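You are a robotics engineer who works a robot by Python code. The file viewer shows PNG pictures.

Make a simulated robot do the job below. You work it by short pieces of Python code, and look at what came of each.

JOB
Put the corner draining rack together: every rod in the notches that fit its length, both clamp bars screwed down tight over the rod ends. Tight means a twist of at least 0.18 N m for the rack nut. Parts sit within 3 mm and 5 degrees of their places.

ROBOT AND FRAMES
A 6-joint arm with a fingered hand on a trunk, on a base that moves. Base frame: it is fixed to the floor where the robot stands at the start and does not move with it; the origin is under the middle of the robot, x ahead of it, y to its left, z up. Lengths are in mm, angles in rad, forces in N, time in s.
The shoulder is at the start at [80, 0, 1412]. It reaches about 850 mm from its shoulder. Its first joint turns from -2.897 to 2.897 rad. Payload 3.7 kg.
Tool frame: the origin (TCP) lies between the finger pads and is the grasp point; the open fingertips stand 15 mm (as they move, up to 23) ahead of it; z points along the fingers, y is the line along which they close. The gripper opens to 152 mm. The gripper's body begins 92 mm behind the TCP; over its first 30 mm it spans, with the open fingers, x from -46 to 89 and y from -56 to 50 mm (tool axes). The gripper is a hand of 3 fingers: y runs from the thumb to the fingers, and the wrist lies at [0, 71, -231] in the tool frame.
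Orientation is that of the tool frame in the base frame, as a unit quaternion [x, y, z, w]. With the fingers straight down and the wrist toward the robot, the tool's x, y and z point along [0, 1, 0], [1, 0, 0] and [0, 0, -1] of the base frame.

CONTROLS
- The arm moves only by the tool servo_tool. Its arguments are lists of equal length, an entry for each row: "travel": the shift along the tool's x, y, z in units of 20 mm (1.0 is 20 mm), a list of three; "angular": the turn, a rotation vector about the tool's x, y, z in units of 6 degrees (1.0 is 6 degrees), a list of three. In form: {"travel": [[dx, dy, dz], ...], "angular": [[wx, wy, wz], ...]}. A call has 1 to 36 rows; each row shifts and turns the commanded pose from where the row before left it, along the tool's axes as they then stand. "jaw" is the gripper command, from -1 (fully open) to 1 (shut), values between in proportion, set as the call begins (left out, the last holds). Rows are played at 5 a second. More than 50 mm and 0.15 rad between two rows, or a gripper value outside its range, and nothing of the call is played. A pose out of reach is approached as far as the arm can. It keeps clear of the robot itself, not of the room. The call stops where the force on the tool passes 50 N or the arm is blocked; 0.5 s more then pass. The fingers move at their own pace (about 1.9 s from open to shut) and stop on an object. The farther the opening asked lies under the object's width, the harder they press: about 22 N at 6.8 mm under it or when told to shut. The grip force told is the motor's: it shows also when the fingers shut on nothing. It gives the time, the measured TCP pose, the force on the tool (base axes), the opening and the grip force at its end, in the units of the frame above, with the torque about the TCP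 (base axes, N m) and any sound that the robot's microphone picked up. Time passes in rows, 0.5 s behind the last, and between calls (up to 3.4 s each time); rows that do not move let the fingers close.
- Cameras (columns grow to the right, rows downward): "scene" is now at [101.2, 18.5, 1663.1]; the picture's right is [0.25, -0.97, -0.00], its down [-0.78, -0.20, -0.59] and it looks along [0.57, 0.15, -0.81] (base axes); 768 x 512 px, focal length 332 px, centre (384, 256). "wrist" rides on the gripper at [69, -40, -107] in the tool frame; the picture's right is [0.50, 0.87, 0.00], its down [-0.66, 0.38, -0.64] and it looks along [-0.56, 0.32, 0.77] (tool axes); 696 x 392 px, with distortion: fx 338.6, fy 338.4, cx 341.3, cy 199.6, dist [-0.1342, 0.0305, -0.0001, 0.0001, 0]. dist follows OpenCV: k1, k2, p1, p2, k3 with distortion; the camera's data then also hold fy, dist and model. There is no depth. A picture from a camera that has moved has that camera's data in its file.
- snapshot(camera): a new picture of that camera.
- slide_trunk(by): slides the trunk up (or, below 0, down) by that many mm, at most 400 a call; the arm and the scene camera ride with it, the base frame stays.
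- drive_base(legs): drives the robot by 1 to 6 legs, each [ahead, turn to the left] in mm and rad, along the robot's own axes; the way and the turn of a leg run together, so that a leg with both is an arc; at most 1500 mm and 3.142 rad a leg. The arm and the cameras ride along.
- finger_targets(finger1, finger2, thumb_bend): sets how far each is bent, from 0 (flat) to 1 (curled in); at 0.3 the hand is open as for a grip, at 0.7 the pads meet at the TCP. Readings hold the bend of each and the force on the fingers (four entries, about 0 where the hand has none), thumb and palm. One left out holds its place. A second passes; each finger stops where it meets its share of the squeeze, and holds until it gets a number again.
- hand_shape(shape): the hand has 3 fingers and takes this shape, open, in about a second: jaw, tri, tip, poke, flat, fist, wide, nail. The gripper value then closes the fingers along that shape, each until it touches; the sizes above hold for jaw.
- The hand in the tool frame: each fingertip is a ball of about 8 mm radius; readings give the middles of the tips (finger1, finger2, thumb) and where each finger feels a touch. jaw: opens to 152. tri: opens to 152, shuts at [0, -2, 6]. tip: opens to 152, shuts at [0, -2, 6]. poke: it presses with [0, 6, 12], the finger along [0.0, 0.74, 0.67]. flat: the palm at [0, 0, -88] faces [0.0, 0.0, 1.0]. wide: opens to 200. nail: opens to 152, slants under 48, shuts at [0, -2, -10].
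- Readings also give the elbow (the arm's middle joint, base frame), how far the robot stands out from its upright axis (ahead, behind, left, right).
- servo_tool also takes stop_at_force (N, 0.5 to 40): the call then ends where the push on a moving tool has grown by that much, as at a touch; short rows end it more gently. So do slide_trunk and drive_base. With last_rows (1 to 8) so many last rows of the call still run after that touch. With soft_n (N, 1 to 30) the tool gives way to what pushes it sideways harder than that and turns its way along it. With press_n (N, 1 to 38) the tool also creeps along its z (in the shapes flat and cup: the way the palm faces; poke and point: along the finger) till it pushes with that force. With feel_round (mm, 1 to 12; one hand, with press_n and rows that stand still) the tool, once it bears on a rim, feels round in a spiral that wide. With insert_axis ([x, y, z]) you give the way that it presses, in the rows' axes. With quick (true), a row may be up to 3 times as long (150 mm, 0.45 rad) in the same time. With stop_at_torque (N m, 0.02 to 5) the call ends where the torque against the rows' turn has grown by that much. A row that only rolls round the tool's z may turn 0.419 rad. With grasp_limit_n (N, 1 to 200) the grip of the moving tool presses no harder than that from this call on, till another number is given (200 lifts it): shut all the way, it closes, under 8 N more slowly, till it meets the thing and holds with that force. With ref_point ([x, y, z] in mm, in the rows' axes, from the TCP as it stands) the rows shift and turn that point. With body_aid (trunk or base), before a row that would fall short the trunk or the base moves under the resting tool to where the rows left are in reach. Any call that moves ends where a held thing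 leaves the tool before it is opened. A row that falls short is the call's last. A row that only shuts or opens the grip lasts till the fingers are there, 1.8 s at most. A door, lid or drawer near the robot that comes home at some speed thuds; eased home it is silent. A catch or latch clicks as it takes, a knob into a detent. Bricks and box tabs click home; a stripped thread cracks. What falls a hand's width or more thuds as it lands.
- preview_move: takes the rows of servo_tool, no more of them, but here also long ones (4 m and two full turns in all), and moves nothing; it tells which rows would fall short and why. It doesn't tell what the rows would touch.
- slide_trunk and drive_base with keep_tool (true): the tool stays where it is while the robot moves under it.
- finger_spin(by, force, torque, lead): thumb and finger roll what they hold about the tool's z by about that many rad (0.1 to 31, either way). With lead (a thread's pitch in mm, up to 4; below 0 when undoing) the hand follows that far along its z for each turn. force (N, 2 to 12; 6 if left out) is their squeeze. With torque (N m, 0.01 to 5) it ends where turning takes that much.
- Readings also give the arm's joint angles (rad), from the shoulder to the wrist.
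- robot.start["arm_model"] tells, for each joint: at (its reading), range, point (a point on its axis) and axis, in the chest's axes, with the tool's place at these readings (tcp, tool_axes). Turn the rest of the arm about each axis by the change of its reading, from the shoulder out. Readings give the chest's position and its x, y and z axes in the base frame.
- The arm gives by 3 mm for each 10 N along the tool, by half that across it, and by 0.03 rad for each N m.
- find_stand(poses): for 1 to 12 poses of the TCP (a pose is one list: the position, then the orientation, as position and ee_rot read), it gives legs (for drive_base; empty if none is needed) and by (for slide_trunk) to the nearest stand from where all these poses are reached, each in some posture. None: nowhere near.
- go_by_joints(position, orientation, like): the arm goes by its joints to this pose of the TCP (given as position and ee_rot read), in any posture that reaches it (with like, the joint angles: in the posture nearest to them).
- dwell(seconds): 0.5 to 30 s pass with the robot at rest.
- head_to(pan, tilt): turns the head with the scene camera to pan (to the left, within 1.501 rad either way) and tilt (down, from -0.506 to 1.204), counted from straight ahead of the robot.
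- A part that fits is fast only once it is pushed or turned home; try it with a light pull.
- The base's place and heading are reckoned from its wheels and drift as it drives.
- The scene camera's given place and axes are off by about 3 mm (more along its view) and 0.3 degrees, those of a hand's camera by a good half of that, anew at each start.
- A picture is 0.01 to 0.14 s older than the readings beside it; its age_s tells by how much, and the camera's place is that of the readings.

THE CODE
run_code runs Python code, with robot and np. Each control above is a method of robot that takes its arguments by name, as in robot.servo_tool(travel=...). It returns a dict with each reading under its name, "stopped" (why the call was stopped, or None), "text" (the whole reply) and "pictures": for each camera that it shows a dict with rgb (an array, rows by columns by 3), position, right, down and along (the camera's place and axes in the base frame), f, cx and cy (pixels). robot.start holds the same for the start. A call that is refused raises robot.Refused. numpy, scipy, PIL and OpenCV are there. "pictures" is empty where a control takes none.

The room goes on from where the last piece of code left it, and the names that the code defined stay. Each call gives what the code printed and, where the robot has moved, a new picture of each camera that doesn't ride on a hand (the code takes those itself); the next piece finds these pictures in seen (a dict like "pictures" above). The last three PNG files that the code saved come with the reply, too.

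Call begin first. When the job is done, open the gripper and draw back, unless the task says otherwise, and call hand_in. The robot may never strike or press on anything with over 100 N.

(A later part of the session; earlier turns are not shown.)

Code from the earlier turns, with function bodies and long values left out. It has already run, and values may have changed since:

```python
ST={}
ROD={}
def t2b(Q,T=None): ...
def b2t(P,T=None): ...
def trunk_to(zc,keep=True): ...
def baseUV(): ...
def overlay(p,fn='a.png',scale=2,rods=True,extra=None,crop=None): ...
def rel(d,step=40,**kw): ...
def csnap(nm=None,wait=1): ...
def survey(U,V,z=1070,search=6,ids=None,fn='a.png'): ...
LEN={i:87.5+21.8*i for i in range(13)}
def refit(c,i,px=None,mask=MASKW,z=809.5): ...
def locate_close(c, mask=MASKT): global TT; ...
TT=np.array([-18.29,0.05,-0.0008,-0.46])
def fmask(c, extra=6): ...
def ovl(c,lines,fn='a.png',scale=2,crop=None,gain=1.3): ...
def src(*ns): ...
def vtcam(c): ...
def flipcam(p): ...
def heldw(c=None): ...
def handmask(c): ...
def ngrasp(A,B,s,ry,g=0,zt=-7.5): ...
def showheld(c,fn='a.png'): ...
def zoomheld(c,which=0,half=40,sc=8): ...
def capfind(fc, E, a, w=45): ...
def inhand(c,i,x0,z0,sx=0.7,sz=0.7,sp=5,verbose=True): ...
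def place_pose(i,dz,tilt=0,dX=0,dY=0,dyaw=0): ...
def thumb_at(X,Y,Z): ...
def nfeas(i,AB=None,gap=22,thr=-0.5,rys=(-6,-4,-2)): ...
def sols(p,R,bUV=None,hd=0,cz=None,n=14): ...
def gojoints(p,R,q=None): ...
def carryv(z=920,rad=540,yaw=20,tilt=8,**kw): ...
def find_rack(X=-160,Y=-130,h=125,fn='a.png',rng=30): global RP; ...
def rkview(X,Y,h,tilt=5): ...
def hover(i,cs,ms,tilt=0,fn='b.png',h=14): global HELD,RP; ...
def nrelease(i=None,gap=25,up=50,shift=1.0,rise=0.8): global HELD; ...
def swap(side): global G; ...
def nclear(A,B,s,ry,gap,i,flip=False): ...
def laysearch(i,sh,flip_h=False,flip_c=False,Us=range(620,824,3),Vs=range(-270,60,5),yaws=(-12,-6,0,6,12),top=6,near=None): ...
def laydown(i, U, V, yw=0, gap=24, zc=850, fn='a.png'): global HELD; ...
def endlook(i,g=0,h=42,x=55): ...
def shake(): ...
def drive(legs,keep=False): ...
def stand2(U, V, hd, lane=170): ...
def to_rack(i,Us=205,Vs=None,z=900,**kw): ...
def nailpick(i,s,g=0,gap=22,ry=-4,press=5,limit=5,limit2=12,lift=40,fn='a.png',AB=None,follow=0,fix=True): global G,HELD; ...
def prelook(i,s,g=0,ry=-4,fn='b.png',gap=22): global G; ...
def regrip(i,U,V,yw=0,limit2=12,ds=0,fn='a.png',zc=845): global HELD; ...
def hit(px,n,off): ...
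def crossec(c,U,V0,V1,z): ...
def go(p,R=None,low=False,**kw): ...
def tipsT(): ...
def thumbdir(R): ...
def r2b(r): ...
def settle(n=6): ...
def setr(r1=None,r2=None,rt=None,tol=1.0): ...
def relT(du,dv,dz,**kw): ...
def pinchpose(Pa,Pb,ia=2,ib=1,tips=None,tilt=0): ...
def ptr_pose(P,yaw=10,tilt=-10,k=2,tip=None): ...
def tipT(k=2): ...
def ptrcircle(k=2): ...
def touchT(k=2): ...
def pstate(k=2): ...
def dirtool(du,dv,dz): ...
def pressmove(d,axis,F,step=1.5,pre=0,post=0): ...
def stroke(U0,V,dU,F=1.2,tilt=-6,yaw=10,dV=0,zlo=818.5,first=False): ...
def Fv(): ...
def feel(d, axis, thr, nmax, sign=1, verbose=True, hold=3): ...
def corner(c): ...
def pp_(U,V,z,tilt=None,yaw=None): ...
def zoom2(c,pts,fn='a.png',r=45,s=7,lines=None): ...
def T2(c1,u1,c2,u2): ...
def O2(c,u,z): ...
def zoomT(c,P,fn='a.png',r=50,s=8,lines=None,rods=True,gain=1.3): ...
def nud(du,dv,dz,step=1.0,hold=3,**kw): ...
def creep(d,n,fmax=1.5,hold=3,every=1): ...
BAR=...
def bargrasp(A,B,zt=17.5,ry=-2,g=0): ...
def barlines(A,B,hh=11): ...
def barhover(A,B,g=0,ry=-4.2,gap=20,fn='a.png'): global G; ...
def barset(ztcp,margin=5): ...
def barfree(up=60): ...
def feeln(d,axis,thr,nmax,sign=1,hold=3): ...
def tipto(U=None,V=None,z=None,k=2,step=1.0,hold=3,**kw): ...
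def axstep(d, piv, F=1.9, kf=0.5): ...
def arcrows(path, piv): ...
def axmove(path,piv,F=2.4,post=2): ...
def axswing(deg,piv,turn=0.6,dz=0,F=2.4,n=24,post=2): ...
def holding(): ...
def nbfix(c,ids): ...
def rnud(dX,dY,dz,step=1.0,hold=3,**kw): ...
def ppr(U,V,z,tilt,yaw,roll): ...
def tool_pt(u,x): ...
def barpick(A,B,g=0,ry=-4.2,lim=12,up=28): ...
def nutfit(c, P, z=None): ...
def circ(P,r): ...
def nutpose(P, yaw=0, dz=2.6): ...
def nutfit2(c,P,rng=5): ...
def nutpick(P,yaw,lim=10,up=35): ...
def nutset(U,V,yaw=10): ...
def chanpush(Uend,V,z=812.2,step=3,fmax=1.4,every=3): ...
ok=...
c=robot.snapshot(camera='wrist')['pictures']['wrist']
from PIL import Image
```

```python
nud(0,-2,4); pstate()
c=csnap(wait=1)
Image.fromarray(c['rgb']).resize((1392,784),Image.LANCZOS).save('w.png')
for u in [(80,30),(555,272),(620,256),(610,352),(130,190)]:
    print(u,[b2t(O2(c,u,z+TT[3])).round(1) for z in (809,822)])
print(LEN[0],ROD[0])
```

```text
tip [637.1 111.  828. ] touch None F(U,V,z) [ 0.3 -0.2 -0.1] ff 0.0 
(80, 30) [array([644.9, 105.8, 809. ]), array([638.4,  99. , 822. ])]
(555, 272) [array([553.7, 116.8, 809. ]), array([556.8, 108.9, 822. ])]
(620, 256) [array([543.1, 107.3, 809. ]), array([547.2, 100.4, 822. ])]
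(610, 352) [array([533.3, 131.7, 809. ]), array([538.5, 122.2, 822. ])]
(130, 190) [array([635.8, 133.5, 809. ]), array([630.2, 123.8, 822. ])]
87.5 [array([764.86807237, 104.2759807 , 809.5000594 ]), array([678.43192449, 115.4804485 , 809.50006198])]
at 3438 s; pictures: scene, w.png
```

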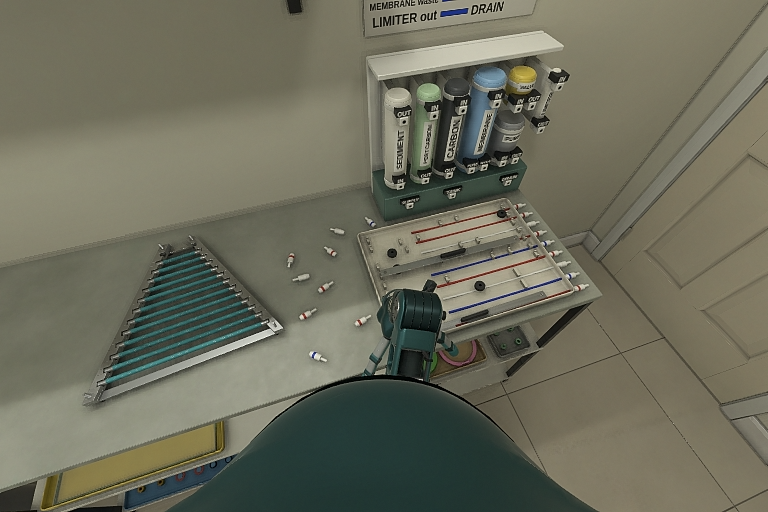

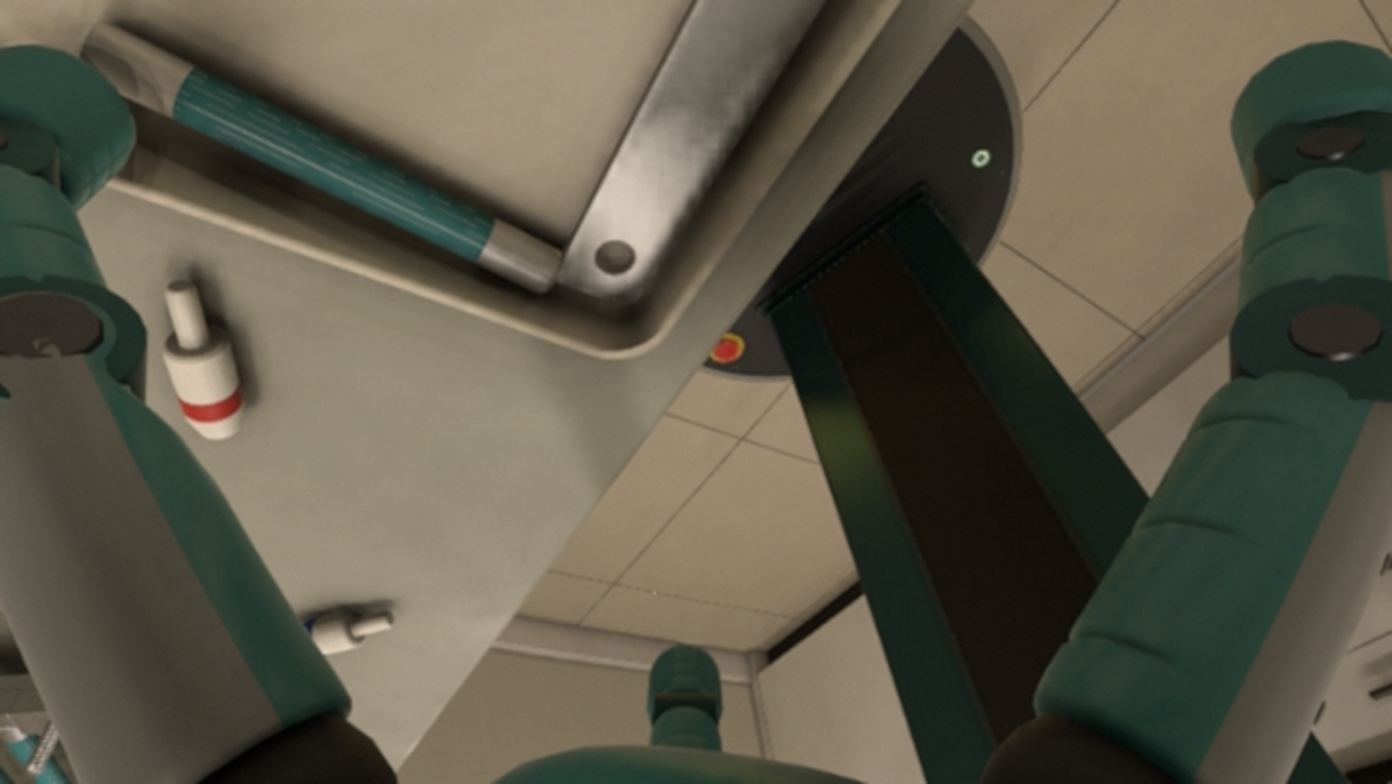

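```python
tipto(635,110.5,824); pstate()
feeln((0,0,-0.7),2,0.6,10)
pressmove((0,-9,0),(0,0,-1),1.3,step=1.0,pre=1,post=1); pstate()
c=csnap(wait=0)
Image.fromarray(c['rgb']).resize((1392,784),Image.LANCZOS).save('w.png')
```

```text
tip [634.9 110.4 823.5] touch None F(U,V,z) [-0.  -0.1  0.4] ff 0.0 
tip [636.  110.  820.2] touch [635.1 108.  812.9] F(U,V,z) [-0.1  0.5  0.6] ff 0.9 
tip [637.3 100.6 821.9] touch [638.6 101.8 815.3] F(U,V,z) [-0.7 -0.   1.6] ff 1.6
at 3446 s; pictures: scene, w.png
```

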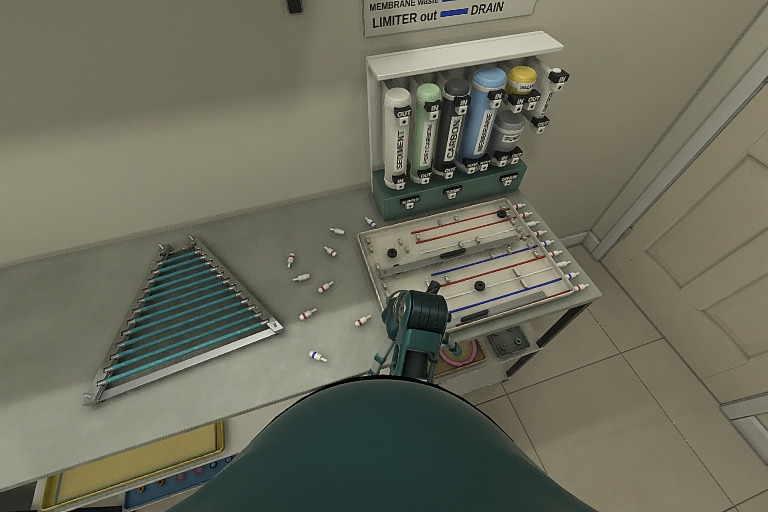

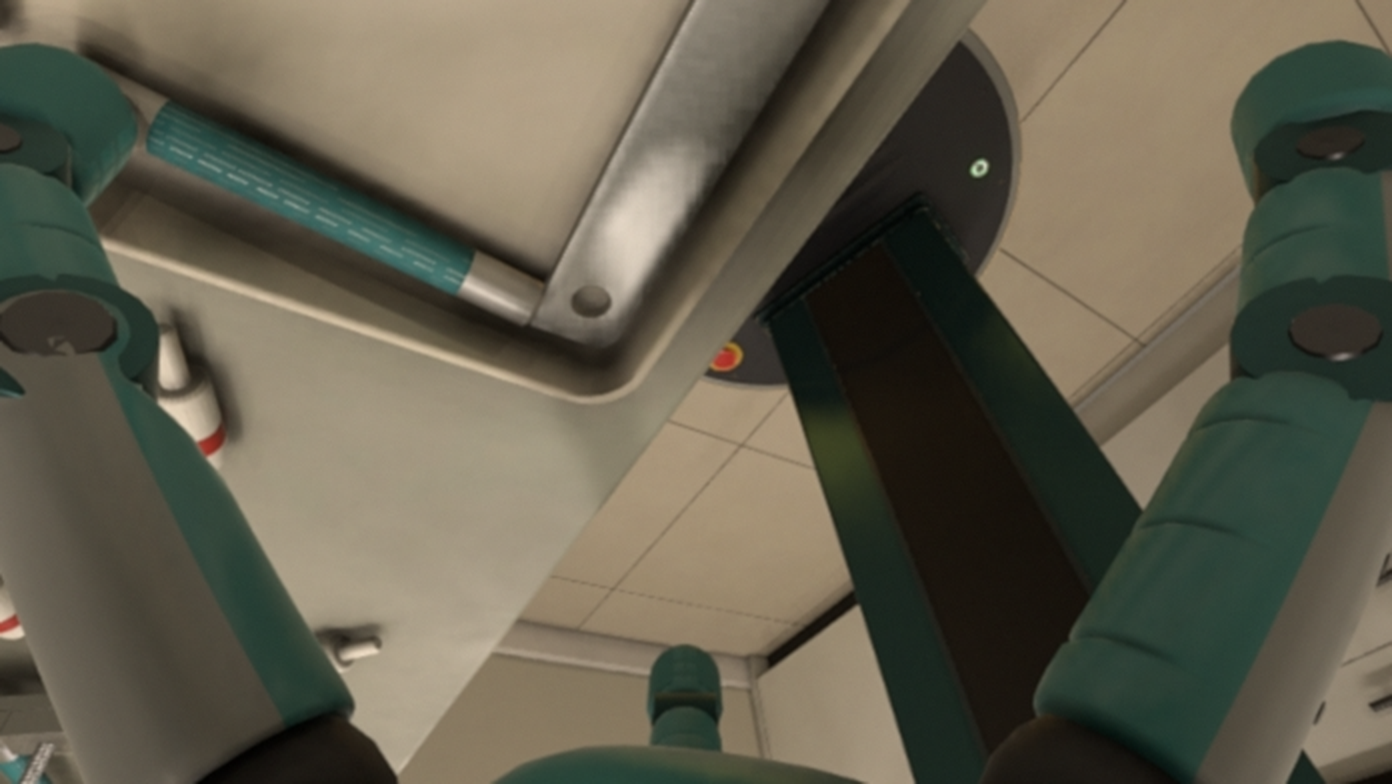

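```python
nud(0,0,4,step=1.5); pstate()
def stroke(U,V,d=10,F=1.3):
    tipto(U,V,None,step=2,hold=1); tipto(U,V,822.5,step=2)
    feeln((0,0,-0.8),2,0.5,9)
    pressmove((0,-d,0),(0,0,-1),F,step=1.0,pre=0,post=1); pstate(); tc=touchT()
    nud(0,0,825.5-tipsT()[2][2],step=1.5,hold=1); return tc
tc=stroke(635,107.5,12)
tc=stroke(635,tc[1]+6 if tc is not None else 103,12)
c=csnap(wait=1)
Image.fromarray(c['rgb']).resize((1392,784),Image.LANCZOS).save('w.png')
```

```text
tip [636.5 100.3 824.3] touch None F(U,V,z) [0.1 0.1 0.3] ff 0.0 
tip [634.7 107.2 821.6] touch None F(U,V,z) [-0.3  0.3  0.4] ff 0.3 
tip [634.3  95.5 821.7] touch [638.9  95.9 813.9] F(U,V,z) [ 0.1 -0.4  2.6] ff 2.2 
tip [635.4 102.  820.8] touch [637.3  98.  813.1] F(U,V,z) [-0.1  0.2  1.1] ff 0.7 
tip [633.9  91.  822. ] touch [636.2  91.6 814.2] F(U,V,z) [-0.3  0.1  1.9] ff 1.4
at 3465 s; pictures: scene, w.png
```

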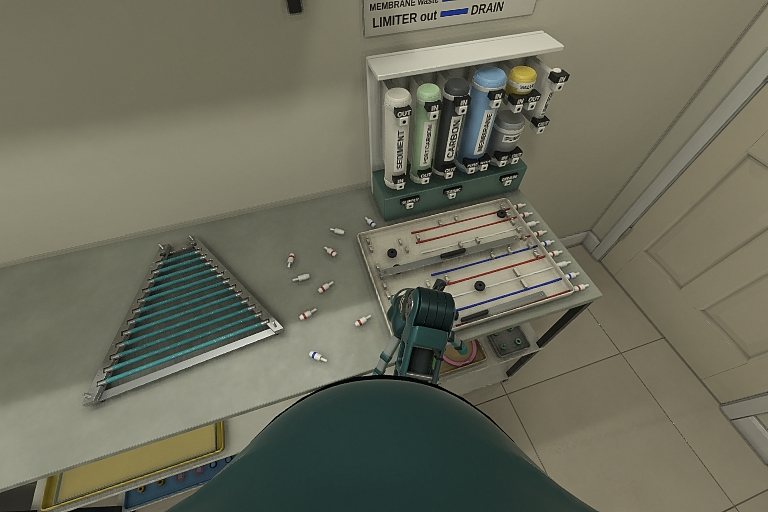

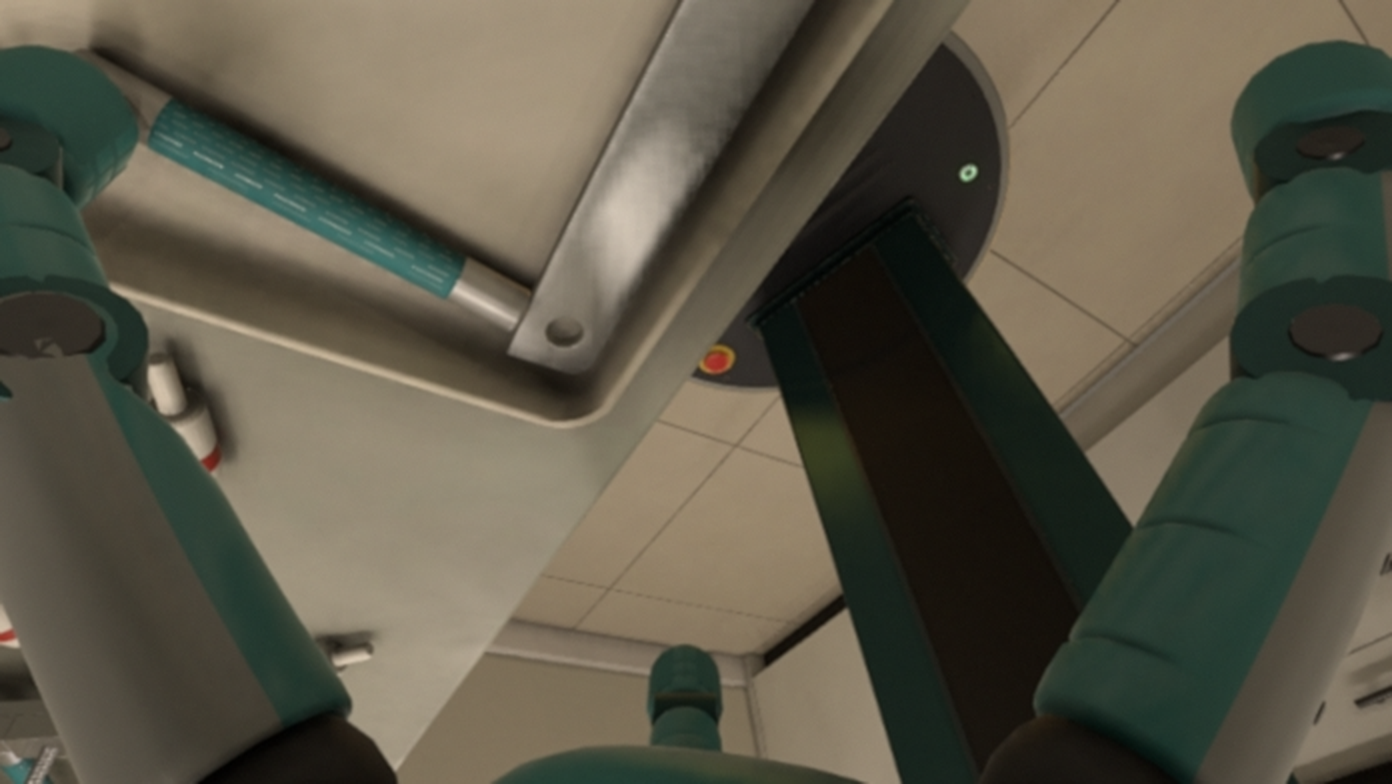

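```python
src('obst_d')
for V in (85,75,66,56):
    for ang in (-8,-20):
        a=np.array([np.cos(np.radians(ang)),np.sin(np.radians(ang)),0]); C=np.array([602,V,809.5])
        print(V,ang); nfeas(0,AB=[C+a*43.75,C-a*43.75])
```

```text
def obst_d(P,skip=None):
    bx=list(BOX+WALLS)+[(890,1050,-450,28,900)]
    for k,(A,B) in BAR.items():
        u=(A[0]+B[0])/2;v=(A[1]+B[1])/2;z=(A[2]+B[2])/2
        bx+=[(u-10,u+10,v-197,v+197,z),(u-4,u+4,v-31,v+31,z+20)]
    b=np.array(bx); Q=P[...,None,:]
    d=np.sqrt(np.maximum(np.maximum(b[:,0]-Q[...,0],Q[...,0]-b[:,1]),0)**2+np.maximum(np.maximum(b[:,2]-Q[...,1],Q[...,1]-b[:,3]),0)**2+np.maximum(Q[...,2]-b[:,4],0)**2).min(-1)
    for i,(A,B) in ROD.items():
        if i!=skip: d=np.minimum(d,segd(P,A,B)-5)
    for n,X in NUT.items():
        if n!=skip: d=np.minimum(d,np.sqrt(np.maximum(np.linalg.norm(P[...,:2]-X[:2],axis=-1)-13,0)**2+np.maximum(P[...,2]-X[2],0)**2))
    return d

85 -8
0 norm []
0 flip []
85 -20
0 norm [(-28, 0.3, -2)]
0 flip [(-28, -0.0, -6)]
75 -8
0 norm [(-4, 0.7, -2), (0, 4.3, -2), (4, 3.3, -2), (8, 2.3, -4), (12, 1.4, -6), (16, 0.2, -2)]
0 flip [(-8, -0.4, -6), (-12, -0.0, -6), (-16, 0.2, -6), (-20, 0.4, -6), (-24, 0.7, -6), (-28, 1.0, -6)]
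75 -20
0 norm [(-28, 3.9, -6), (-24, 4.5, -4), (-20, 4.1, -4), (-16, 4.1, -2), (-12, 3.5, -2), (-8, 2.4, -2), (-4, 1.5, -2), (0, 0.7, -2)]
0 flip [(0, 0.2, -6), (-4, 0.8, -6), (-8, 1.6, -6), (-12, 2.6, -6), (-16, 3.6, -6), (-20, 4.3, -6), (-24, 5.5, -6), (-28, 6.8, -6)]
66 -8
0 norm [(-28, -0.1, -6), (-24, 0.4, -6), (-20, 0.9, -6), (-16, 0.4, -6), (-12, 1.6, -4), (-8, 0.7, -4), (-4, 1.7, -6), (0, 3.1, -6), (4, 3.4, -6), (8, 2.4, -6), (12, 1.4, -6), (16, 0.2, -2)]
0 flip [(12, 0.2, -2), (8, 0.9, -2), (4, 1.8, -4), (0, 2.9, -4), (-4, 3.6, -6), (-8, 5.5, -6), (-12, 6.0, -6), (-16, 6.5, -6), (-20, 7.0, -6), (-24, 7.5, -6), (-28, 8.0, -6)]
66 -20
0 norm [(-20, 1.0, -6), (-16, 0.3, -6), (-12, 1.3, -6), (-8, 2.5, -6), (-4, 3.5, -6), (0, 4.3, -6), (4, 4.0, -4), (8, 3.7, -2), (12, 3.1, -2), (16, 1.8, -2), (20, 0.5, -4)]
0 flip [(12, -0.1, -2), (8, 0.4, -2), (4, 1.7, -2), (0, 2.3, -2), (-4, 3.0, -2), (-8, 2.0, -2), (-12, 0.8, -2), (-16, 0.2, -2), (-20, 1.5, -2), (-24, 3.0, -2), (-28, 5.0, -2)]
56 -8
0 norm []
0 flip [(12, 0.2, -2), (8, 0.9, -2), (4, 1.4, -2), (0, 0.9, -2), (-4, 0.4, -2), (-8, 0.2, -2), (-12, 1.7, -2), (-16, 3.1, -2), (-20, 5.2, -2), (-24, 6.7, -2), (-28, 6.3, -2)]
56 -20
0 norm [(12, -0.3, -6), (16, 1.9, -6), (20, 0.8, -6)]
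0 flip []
at 3465 s; pictures: none, as the robot has not moved
```

```python
tipto(620,108,827,step=2.5); pstate()
ok=creep((0,0,-2.0),6,fmax=1.0,hold=2,every=2); pstate()
```

```text
tip [619.7 107.7 826.2] touch None F(U,V,z) [-0.2  0.2 -0.1] ff 0.0 
tip [619.7 107.3 824.5] touch None F(U,V,z) [-0.1  0.3 -0. ] ff 0.0 
tip [619.1 108.4 820.6] touch None F(U,V,z) [-0.1 -0.5 -0. ] ff 0.0 
tip [618.5 108.6 816.5] touch None F(U,V,z) [ 0.1  0.2 -0.2] ff 0.0 
tip [618.8 108.3 814.7] touch None F(U,V,z) [ 0.3  0.  -0.2] ff 0.1
at 3473 s; pictures: scene
```

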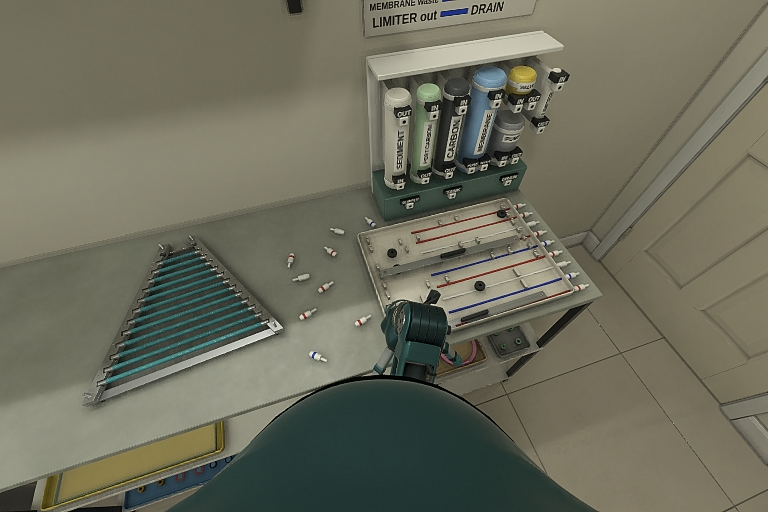

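```python
nud(0,0,-2.0); pstate()
ok=creep((-3,-2,0),5,fmax=1.5,hold=2,every=1)
c=csnap(wait=0)
Image.fromarray(c['rgb']).resize((1392,784),Image.LANCZOS).save('w.png')
```

```text
tip [618.7 108.6 812.8] touch None F(U,V,z) [-0.1 -0.1 -0.2] ff 0.1 
tip [615.6 106.5 813.5] touch None F(U,V,z) [0.  0.2 0.3] ff 0.2 
tip [612.7 104.  813. ] touch None F(U,V,z) [-0.5  0.3  0.4] ff 0.1 
tip [609.7 101.7 812.8] touch None F(U,V,z) [ 0.   0.5 -0.2] ff 0.0 
tip [606.9  99.9 812.8] touch None F(U,V,z) [-0.4 -0.2  0.3] ff 0.2 
tip [603.8  97.6 813. ] touch None F(U,V,z) [ 0.2 -0.1 -0. ] ff 0.1
at 3481 s; pictures: scene, w.png
```

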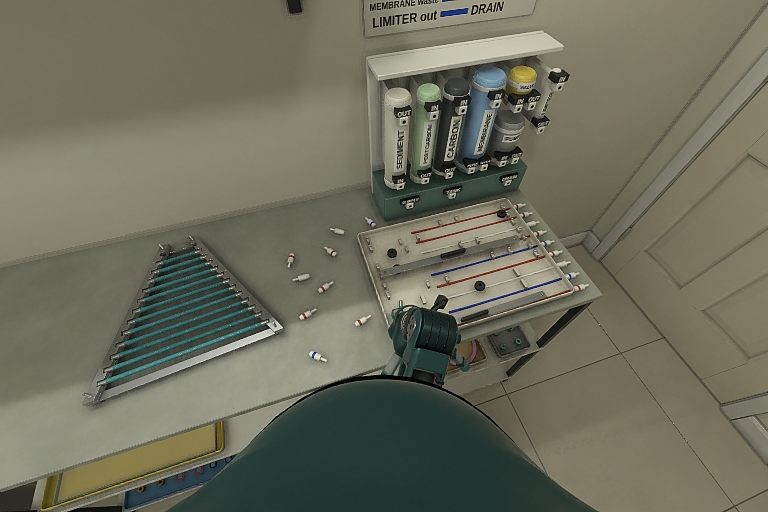

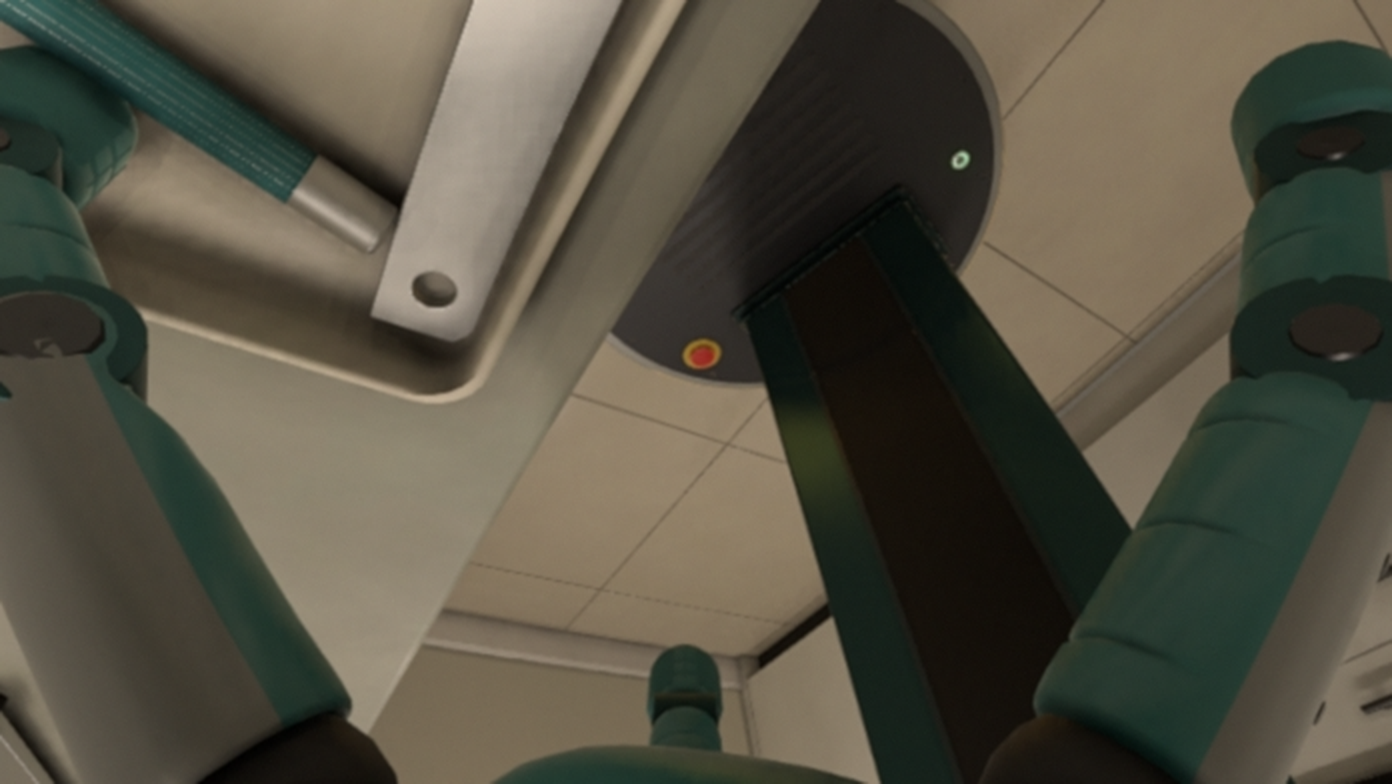

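```python
print([b2t(O2(c,u,809+TT[3])).round(1) for u in [(385,228),(305,180),(5,-5)]])
ok=creep((-1.5,-2.4,0),3,fmax=1.5,hold=2,every=1)
ok=creep((0,-2.5,0),3,fmax=1.5,hold=2,every=1)
c=csnap(wait=0)
Image.fromarray(c['rgb']).resize((1392,784),Image.LANCZOS).save('w.png')
```

```text
[array([554.5,  97.6, 809. ]), array([569. ,  94.2, 809. ]), array([613. ,  83.2, 809. ])]
tip [602.3  95.8 812.6] touch None F(U,V,z) [ 0.3  0.1 -0.3] ff 0.3 
tip [601.   93.  812.7] touch None F(U,V,z) [-0.4  0.1 -0. ] ff 0.2 
tip [599.6  90.7 812.1] touch [600.  89. 805.] F(U,V,z) [-0.5  0.4  0.6] ff 0.7 
tip [599.6  88.6 812.1] touch [600.8  86.7 804.8] F(U,V,z) [-0.6  0.4  0.8] ff 0.6 
tip [599.   86.  812.1] touch [597.9  83.5 805.1] F(U,V,z) [-0.   0.1  0.2] ff 0.4 
tip [600.7  82.3 812.3] touch [599.4  81.5 805.1] F(U,V,z) [0.4 0.  0.6] ff 0.3
at 3488 s; pictures: scene, w.png
```

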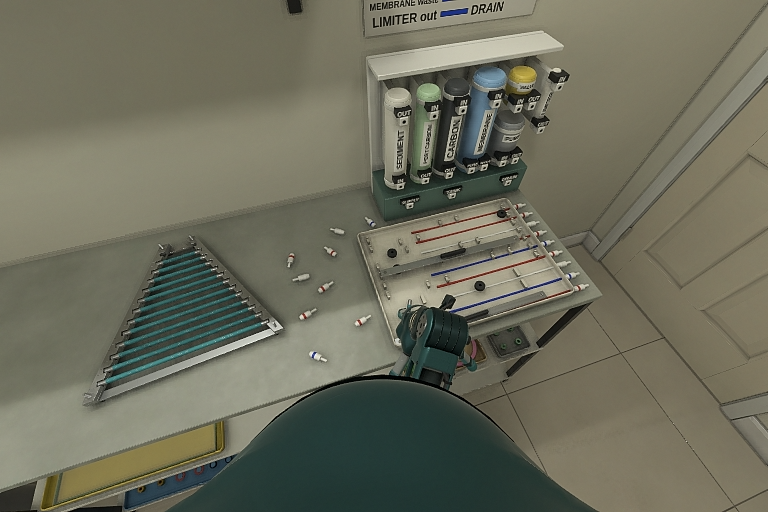

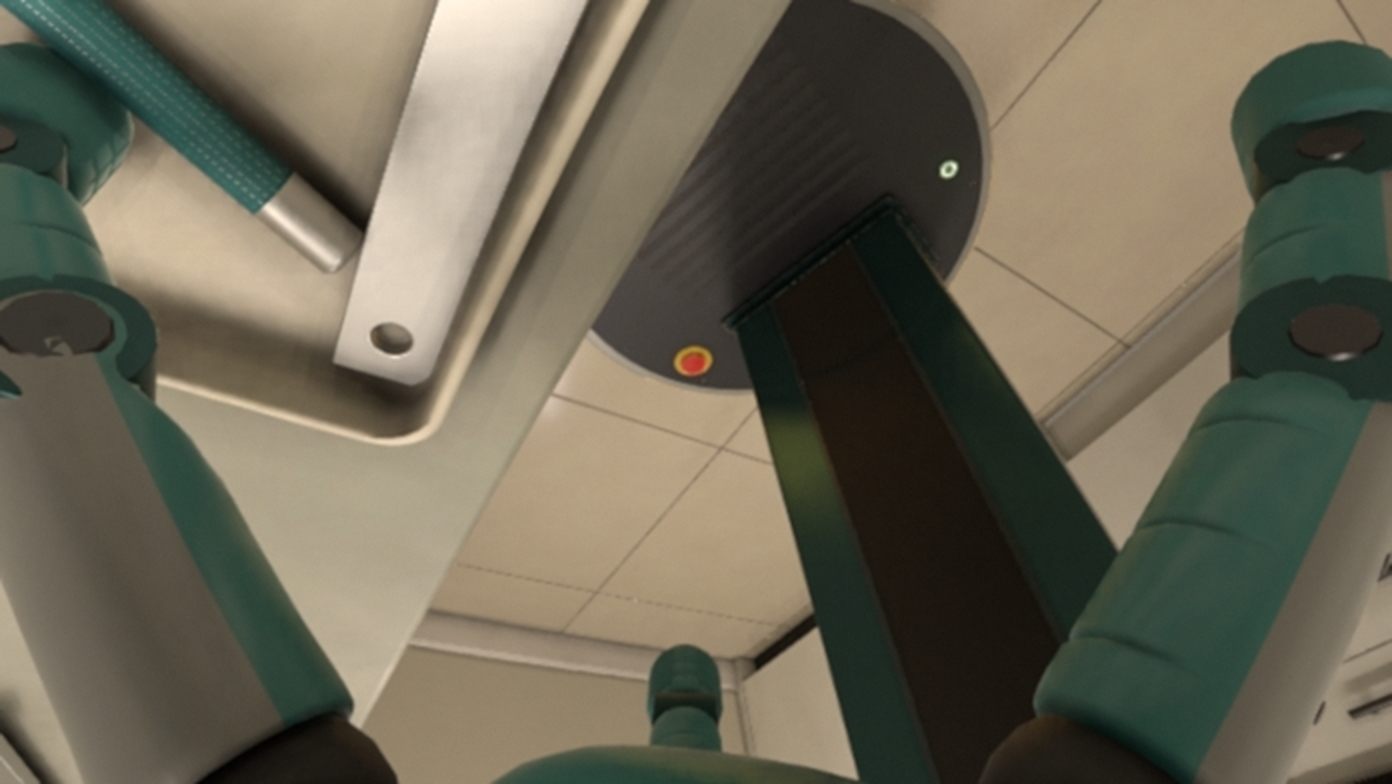

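```python
E=[b2t(O2(c,u,809+TT[3])).round(1) for u in [(348,252),(20,0)]]; print(E)
nud(1,2.5,1,hold=1); nud(0,0,30,step=4,hold=1); pstate()
a=(E[1]-E[0])/np.linalg.norm(E[1]-E[0]); ROD[0]=[E[0]+a*87.5,E[0]]; print(ROD[0])
BAR[2]=[np.array([544.,106,807.7]),np.array([552.,-265,807.7])]
rel([0,0,60]); c=survey(620,40,z=1010)
refit(c,0); overlay(c,'a.png'); nfeas(0)
```

```text
[array([554.7,  90. , 809. ]), array([606.6,  68. , 809. ])]
tip [600.7  85.1 843.6] touch None F(U,V,z) [ 0.6  1.2 -1.2] ff 0.0 
[array([635.26104928,  55.85080763, 809.        ]), array([554.7,  90. , 809. ])]
Traceback (most recent call last):
  File "code301", line 5, in <module>
    rel([0,0,60]); c=survey(620,40,z=1010)
                     ~~~~~~^^^^^^^^^^^^^^^
  File "code38", line 63, in survey
    p,R=campose(t2b([U,V,z]),7); go(p,R); c=csnap(wait=2); locate_tray(c,search)
                                 ~~^^^^^
  File "code144", line 7, in go
    if far and zmin<836 and not low: raise RuntimeError('fingertip would end at z=%.0f'%zmin)
                                     ^^^^^^^^^^^^^^^^^^^^^^^^^^^^^^^^^^^^^^^^^^^^^^^^^^^^^^^^
RuntimeError: fingertip would end at z=816
at 3492 s; pictures: scene
```

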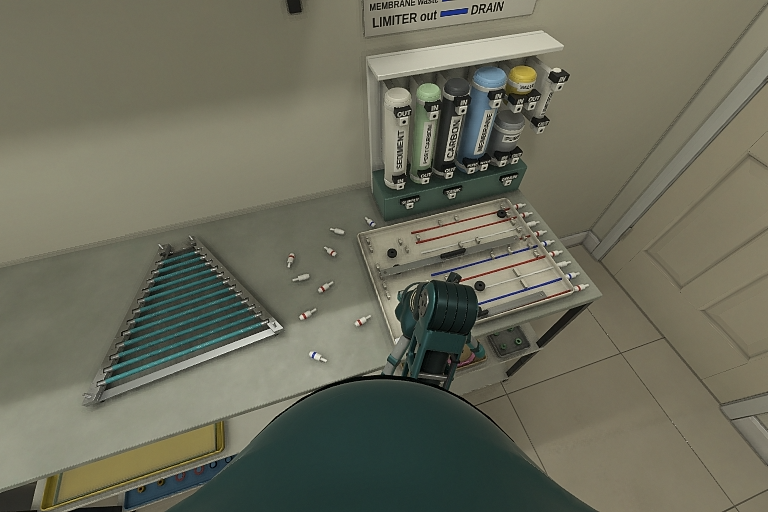

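```python
c=survey(620,20,z=1070)
refit(c,0); overlay(c,'a.png'); nfeas(0)
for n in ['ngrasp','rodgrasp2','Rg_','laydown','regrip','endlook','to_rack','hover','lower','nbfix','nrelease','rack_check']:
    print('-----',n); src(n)
```

```text
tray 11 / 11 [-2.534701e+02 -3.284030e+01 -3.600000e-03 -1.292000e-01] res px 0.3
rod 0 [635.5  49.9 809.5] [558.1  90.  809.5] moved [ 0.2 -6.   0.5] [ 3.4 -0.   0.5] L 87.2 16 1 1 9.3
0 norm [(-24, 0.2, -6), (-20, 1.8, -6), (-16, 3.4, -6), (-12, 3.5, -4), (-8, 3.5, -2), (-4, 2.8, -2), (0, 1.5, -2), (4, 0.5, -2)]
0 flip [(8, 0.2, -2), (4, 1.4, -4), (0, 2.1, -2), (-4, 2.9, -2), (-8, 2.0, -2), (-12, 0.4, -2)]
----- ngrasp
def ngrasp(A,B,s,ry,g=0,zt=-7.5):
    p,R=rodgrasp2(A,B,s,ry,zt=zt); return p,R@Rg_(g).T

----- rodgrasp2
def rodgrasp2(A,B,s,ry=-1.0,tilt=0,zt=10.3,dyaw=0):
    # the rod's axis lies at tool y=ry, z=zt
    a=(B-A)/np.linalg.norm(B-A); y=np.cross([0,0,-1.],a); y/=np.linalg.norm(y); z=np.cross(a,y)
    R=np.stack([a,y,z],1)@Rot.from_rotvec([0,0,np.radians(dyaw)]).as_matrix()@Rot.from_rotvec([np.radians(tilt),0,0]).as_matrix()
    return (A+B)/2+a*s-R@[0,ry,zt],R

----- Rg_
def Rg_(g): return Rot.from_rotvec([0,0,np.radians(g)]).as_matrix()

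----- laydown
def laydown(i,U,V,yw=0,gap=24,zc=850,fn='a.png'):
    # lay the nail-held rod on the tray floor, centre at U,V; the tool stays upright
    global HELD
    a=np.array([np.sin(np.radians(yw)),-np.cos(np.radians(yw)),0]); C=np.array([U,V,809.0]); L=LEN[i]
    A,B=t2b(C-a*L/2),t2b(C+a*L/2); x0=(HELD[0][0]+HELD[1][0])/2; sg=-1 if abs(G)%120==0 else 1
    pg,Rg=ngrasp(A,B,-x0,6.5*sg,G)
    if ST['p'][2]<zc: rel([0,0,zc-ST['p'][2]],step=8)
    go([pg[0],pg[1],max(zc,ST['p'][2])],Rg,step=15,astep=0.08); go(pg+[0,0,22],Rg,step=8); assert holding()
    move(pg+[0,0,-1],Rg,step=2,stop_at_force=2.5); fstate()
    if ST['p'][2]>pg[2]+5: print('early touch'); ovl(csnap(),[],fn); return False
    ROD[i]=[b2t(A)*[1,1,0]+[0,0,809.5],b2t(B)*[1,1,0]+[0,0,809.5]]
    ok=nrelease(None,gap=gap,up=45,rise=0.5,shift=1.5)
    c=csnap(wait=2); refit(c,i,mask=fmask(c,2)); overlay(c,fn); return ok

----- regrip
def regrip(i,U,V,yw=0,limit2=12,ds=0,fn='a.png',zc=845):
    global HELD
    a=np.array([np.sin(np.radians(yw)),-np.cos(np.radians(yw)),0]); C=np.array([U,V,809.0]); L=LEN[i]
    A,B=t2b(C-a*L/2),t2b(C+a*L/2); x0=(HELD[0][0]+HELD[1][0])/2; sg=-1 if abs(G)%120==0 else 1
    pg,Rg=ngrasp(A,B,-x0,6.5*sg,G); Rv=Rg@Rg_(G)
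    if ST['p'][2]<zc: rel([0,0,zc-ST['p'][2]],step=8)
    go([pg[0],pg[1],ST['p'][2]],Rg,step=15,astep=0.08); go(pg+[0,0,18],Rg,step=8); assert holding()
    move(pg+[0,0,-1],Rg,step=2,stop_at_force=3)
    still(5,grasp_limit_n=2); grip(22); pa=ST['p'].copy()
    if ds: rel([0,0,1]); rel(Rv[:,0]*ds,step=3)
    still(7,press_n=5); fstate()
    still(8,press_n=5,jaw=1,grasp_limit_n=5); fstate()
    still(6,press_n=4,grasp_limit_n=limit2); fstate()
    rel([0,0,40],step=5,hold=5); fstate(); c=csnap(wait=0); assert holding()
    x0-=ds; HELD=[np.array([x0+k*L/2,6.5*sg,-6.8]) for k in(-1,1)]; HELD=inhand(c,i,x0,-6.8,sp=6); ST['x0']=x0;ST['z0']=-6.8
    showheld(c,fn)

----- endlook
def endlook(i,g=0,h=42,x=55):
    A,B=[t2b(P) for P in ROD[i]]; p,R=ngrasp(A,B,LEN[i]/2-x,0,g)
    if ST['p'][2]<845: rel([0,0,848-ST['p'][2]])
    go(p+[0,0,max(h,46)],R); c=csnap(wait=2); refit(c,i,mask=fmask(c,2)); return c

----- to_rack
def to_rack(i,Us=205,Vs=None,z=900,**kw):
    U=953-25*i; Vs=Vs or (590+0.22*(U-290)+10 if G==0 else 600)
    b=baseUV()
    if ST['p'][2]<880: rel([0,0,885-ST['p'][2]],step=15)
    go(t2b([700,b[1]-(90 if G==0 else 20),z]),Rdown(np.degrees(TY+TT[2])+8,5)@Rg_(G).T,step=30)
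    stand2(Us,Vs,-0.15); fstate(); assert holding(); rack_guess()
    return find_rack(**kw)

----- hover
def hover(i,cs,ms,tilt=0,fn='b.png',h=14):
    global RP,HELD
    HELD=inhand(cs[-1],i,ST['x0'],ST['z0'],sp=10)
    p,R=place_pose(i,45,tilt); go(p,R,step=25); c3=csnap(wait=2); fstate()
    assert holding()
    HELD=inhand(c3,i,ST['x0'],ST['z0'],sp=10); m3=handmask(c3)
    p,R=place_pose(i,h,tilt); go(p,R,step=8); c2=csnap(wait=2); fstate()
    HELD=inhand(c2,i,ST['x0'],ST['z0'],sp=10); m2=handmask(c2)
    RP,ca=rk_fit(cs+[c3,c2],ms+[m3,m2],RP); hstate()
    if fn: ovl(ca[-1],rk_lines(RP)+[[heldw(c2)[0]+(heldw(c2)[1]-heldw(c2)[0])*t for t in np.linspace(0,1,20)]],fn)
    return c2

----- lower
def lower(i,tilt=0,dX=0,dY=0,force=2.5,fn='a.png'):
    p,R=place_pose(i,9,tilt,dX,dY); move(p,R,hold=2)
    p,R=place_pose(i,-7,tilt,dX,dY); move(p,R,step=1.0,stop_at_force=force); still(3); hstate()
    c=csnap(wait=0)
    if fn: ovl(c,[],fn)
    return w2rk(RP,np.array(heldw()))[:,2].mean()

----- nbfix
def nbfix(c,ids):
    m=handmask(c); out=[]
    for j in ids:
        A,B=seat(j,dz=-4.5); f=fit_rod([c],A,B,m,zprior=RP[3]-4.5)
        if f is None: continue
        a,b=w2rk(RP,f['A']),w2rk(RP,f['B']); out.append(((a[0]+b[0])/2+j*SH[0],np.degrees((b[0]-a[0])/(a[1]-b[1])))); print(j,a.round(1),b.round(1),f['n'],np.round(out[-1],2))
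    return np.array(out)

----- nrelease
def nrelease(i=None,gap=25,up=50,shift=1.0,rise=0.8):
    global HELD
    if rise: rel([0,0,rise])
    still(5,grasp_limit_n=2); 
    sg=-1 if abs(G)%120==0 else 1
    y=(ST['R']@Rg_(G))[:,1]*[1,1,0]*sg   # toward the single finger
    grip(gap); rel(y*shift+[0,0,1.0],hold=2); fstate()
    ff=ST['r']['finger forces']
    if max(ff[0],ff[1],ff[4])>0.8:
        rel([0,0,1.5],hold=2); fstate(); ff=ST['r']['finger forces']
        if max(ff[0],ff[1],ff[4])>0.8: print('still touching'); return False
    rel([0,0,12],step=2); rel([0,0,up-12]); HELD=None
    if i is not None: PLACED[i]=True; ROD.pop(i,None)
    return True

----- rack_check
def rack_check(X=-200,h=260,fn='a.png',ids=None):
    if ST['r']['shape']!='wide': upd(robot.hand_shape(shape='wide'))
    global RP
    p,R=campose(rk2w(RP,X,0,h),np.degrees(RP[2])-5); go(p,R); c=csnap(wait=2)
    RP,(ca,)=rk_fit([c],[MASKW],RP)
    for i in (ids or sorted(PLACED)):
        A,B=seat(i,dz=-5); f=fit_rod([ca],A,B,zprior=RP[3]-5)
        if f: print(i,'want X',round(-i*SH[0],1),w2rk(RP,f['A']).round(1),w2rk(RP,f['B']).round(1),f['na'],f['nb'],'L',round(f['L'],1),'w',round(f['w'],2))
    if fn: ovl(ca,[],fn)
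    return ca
at 3494 s; pictures: scene, a.png
```

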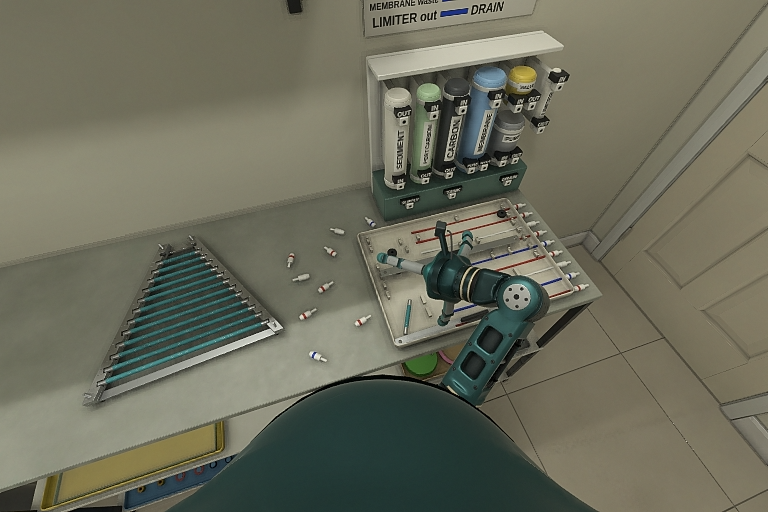

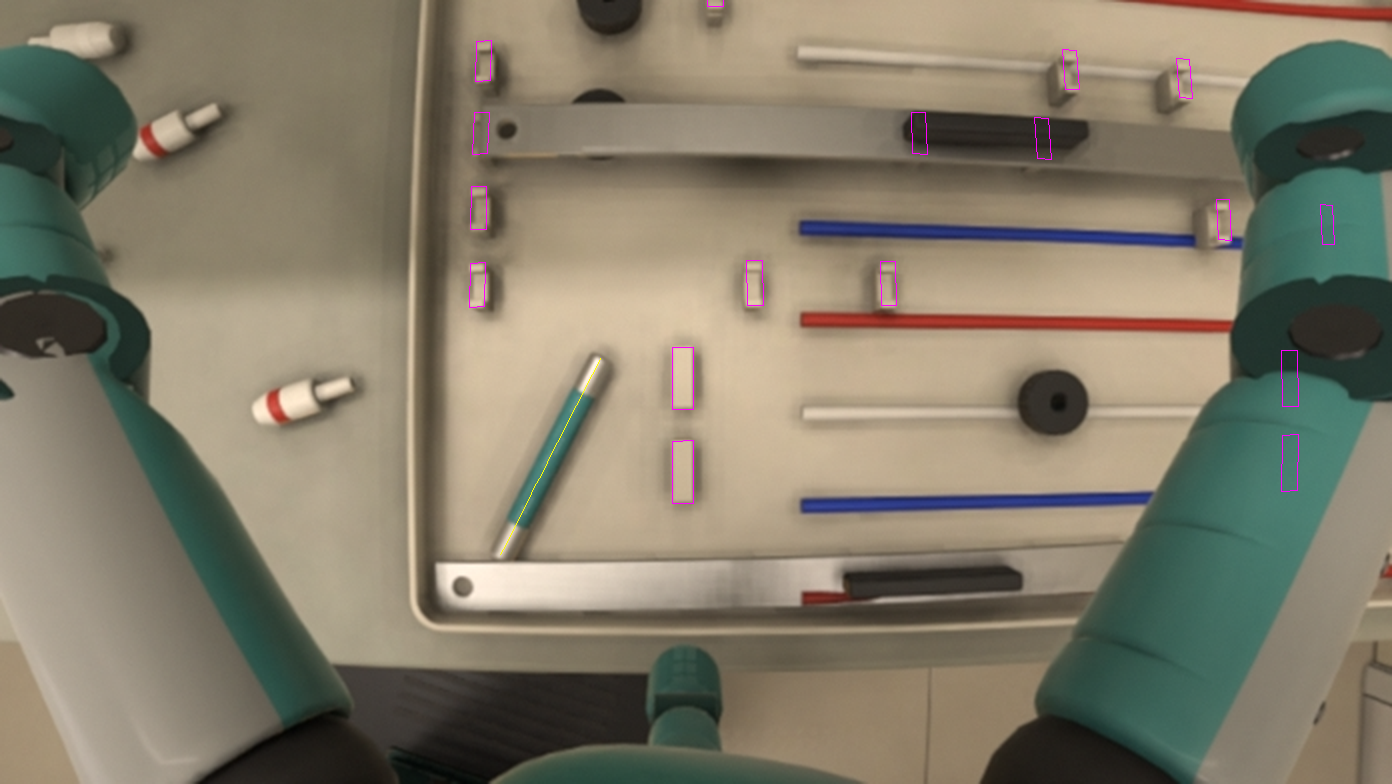

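```python
ROD[0]=[ROD[0][1],ROD[0][0]]; print(ROD[0])
print([round(nclear(*ROD[0],s,ry,22,0),1) for s in (0,2) for ry in (-2,-3,-4)])
A,B=[t2b(P) for P in ROD[0]]; p,R=ngrasp(A,B,1,-3,0); print(sols(p,R))
prelook(0,1,0,ry=-3)
```

```text
[array([558.07834111,  89.9705478 , 809.50000612]), array([635.47080092,  49.87833103, 809.50000633])]
[np.float64(2.1), np.float64(2.0), np.float64(1.9), np.float64(2.8), np.float64(2.6), np.float64(2.4)]
[([0.35, 0.25, 0.0, 1.7, 0.76, -1.98, 1.69], 0.03)]
Traceback (most recent call last):
  File "code303", line 4, in <module>
    prelook(0,1,0,ry=-3)
    ~~~~~~~^^^^^^^^^^^^^
  File "code134", line 6, in prelook
    go(p+[0,0,max(75,min(100,ST['p'][2]-p[2]))],R); go(p+[0,0,48],R); c=csnap(wait=2); locate_close(c,fmask(c))
    ~~^^^^^^^^^^^^^^^^^^^^^^^^^^^^^^^^^^^^^^^^^^^^
  File "code144", line 8, in go
    return _go(p,R,**kw)
  File "code10", line 10, in go
    if w>1: raise RuntimeError('unreachable %s %s'%(w,q.round(2)))
            ^^^^^^^^^^^^^^^^^^^^^^^^^^^^^^^^^^^^^^^^^^^^^^^^^^^^^^
RuntimeError: unreachable 44.15860898448365 [ 0.35  0.27  0.    1.99  0.86 -2.01  1.95]
at 3499 s; pictures: scene
```

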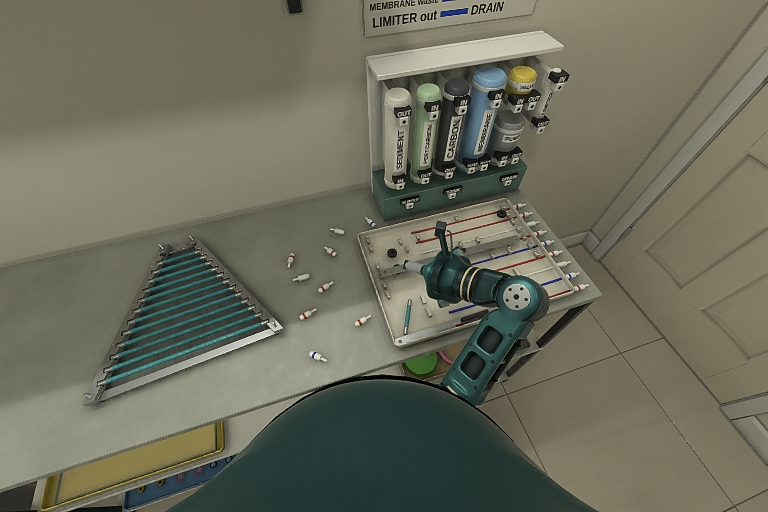

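```python
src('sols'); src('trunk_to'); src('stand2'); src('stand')
for cz in (1290,1340,1390):
    print(cz,[sols(p+[0,0,h],R,cz=cz) for h in (0,48,80)])
print(baseUV(), ST['r']['joints'] if 'joints' in ST['r'] else ST['r'].keys())
```

```text
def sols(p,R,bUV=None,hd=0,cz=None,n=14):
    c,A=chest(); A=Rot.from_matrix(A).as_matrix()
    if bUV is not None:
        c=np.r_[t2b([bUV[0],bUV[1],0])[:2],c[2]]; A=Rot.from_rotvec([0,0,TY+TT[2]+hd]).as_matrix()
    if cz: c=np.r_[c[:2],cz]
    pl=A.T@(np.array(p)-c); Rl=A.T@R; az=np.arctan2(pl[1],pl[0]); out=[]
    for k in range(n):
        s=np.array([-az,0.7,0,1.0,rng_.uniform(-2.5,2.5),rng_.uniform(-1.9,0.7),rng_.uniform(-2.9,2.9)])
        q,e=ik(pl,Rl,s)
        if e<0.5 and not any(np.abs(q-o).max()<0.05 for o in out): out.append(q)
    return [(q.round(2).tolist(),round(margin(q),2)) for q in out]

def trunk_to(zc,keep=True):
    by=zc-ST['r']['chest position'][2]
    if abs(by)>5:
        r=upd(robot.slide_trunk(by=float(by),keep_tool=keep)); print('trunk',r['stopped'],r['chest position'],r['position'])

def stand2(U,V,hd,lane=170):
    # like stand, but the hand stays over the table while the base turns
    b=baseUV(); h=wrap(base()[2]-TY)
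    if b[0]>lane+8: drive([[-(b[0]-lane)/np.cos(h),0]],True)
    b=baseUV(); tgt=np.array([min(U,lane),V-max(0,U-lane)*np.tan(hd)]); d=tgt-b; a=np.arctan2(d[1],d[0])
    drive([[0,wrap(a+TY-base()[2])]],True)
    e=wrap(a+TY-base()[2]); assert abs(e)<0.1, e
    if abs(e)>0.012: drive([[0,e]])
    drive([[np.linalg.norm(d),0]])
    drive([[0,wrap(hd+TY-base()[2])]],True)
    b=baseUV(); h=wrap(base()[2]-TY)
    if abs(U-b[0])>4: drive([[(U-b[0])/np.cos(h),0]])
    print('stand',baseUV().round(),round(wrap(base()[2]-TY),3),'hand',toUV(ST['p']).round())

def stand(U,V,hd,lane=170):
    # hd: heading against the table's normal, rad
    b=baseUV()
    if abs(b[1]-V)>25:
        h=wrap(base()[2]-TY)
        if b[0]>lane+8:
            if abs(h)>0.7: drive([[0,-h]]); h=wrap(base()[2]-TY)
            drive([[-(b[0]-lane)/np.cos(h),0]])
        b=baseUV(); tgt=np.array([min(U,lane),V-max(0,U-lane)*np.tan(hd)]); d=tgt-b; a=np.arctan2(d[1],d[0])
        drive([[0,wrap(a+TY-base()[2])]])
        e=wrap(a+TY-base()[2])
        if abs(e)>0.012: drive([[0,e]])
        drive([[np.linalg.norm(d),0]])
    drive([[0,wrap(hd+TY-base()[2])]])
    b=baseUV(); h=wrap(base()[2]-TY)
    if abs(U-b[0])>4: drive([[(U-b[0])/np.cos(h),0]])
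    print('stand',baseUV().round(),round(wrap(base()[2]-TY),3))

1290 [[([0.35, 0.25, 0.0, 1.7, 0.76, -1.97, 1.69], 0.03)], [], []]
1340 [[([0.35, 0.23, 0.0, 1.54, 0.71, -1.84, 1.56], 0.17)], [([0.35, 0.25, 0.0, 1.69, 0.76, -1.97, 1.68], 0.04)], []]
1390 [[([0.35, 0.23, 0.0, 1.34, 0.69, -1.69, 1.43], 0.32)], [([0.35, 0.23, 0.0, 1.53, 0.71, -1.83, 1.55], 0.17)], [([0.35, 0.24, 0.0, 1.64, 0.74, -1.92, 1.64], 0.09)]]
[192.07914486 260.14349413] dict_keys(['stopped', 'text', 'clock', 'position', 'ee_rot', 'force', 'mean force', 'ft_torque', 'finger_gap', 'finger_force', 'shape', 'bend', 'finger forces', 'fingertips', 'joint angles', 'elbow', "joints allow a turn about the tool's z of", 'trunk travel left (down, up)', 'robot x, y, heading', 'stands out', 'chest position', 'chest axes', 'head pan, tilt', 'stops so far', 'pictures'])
at 3499 s; pictures: none, as the robot has not moved
```

```python
print(ST['p'],sols(ST['p'],ST['R'],cz=1410))
trunk_to(1410)
A,B=[t2b(P) for P in ROD[0]]; p,R=ngrasp(A,B,1,-3,0); G=0
go(p+[0,0,70],R); go(p+[0,0,48],R); c=csnap(wait=2); locate_close(c,fmask(c)); refit(c,0,mask=fmask(c,2)); overlay(c,'b.png')
```

```text
[366.69252481  62.56163876 939.99576733] [([0.68, 0.1, 0.0, 1.68, 1.2, -1.7, 1.09], 0.31)]
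trunk None [-93.7, 249.6, 1410.8] [367.5, 61.6, 937.8]
close fix 0 [0. 0. 0. 0.]
rod 0 [557.5  88.7 809.5] [635.   48.1 809.5] moved [-0.6 -1.3 -0. ] [-0.5 -1.8 -0. ] L 87.6 13 0 1 9.5
at 3504 s; pictures: scene, b.png
```

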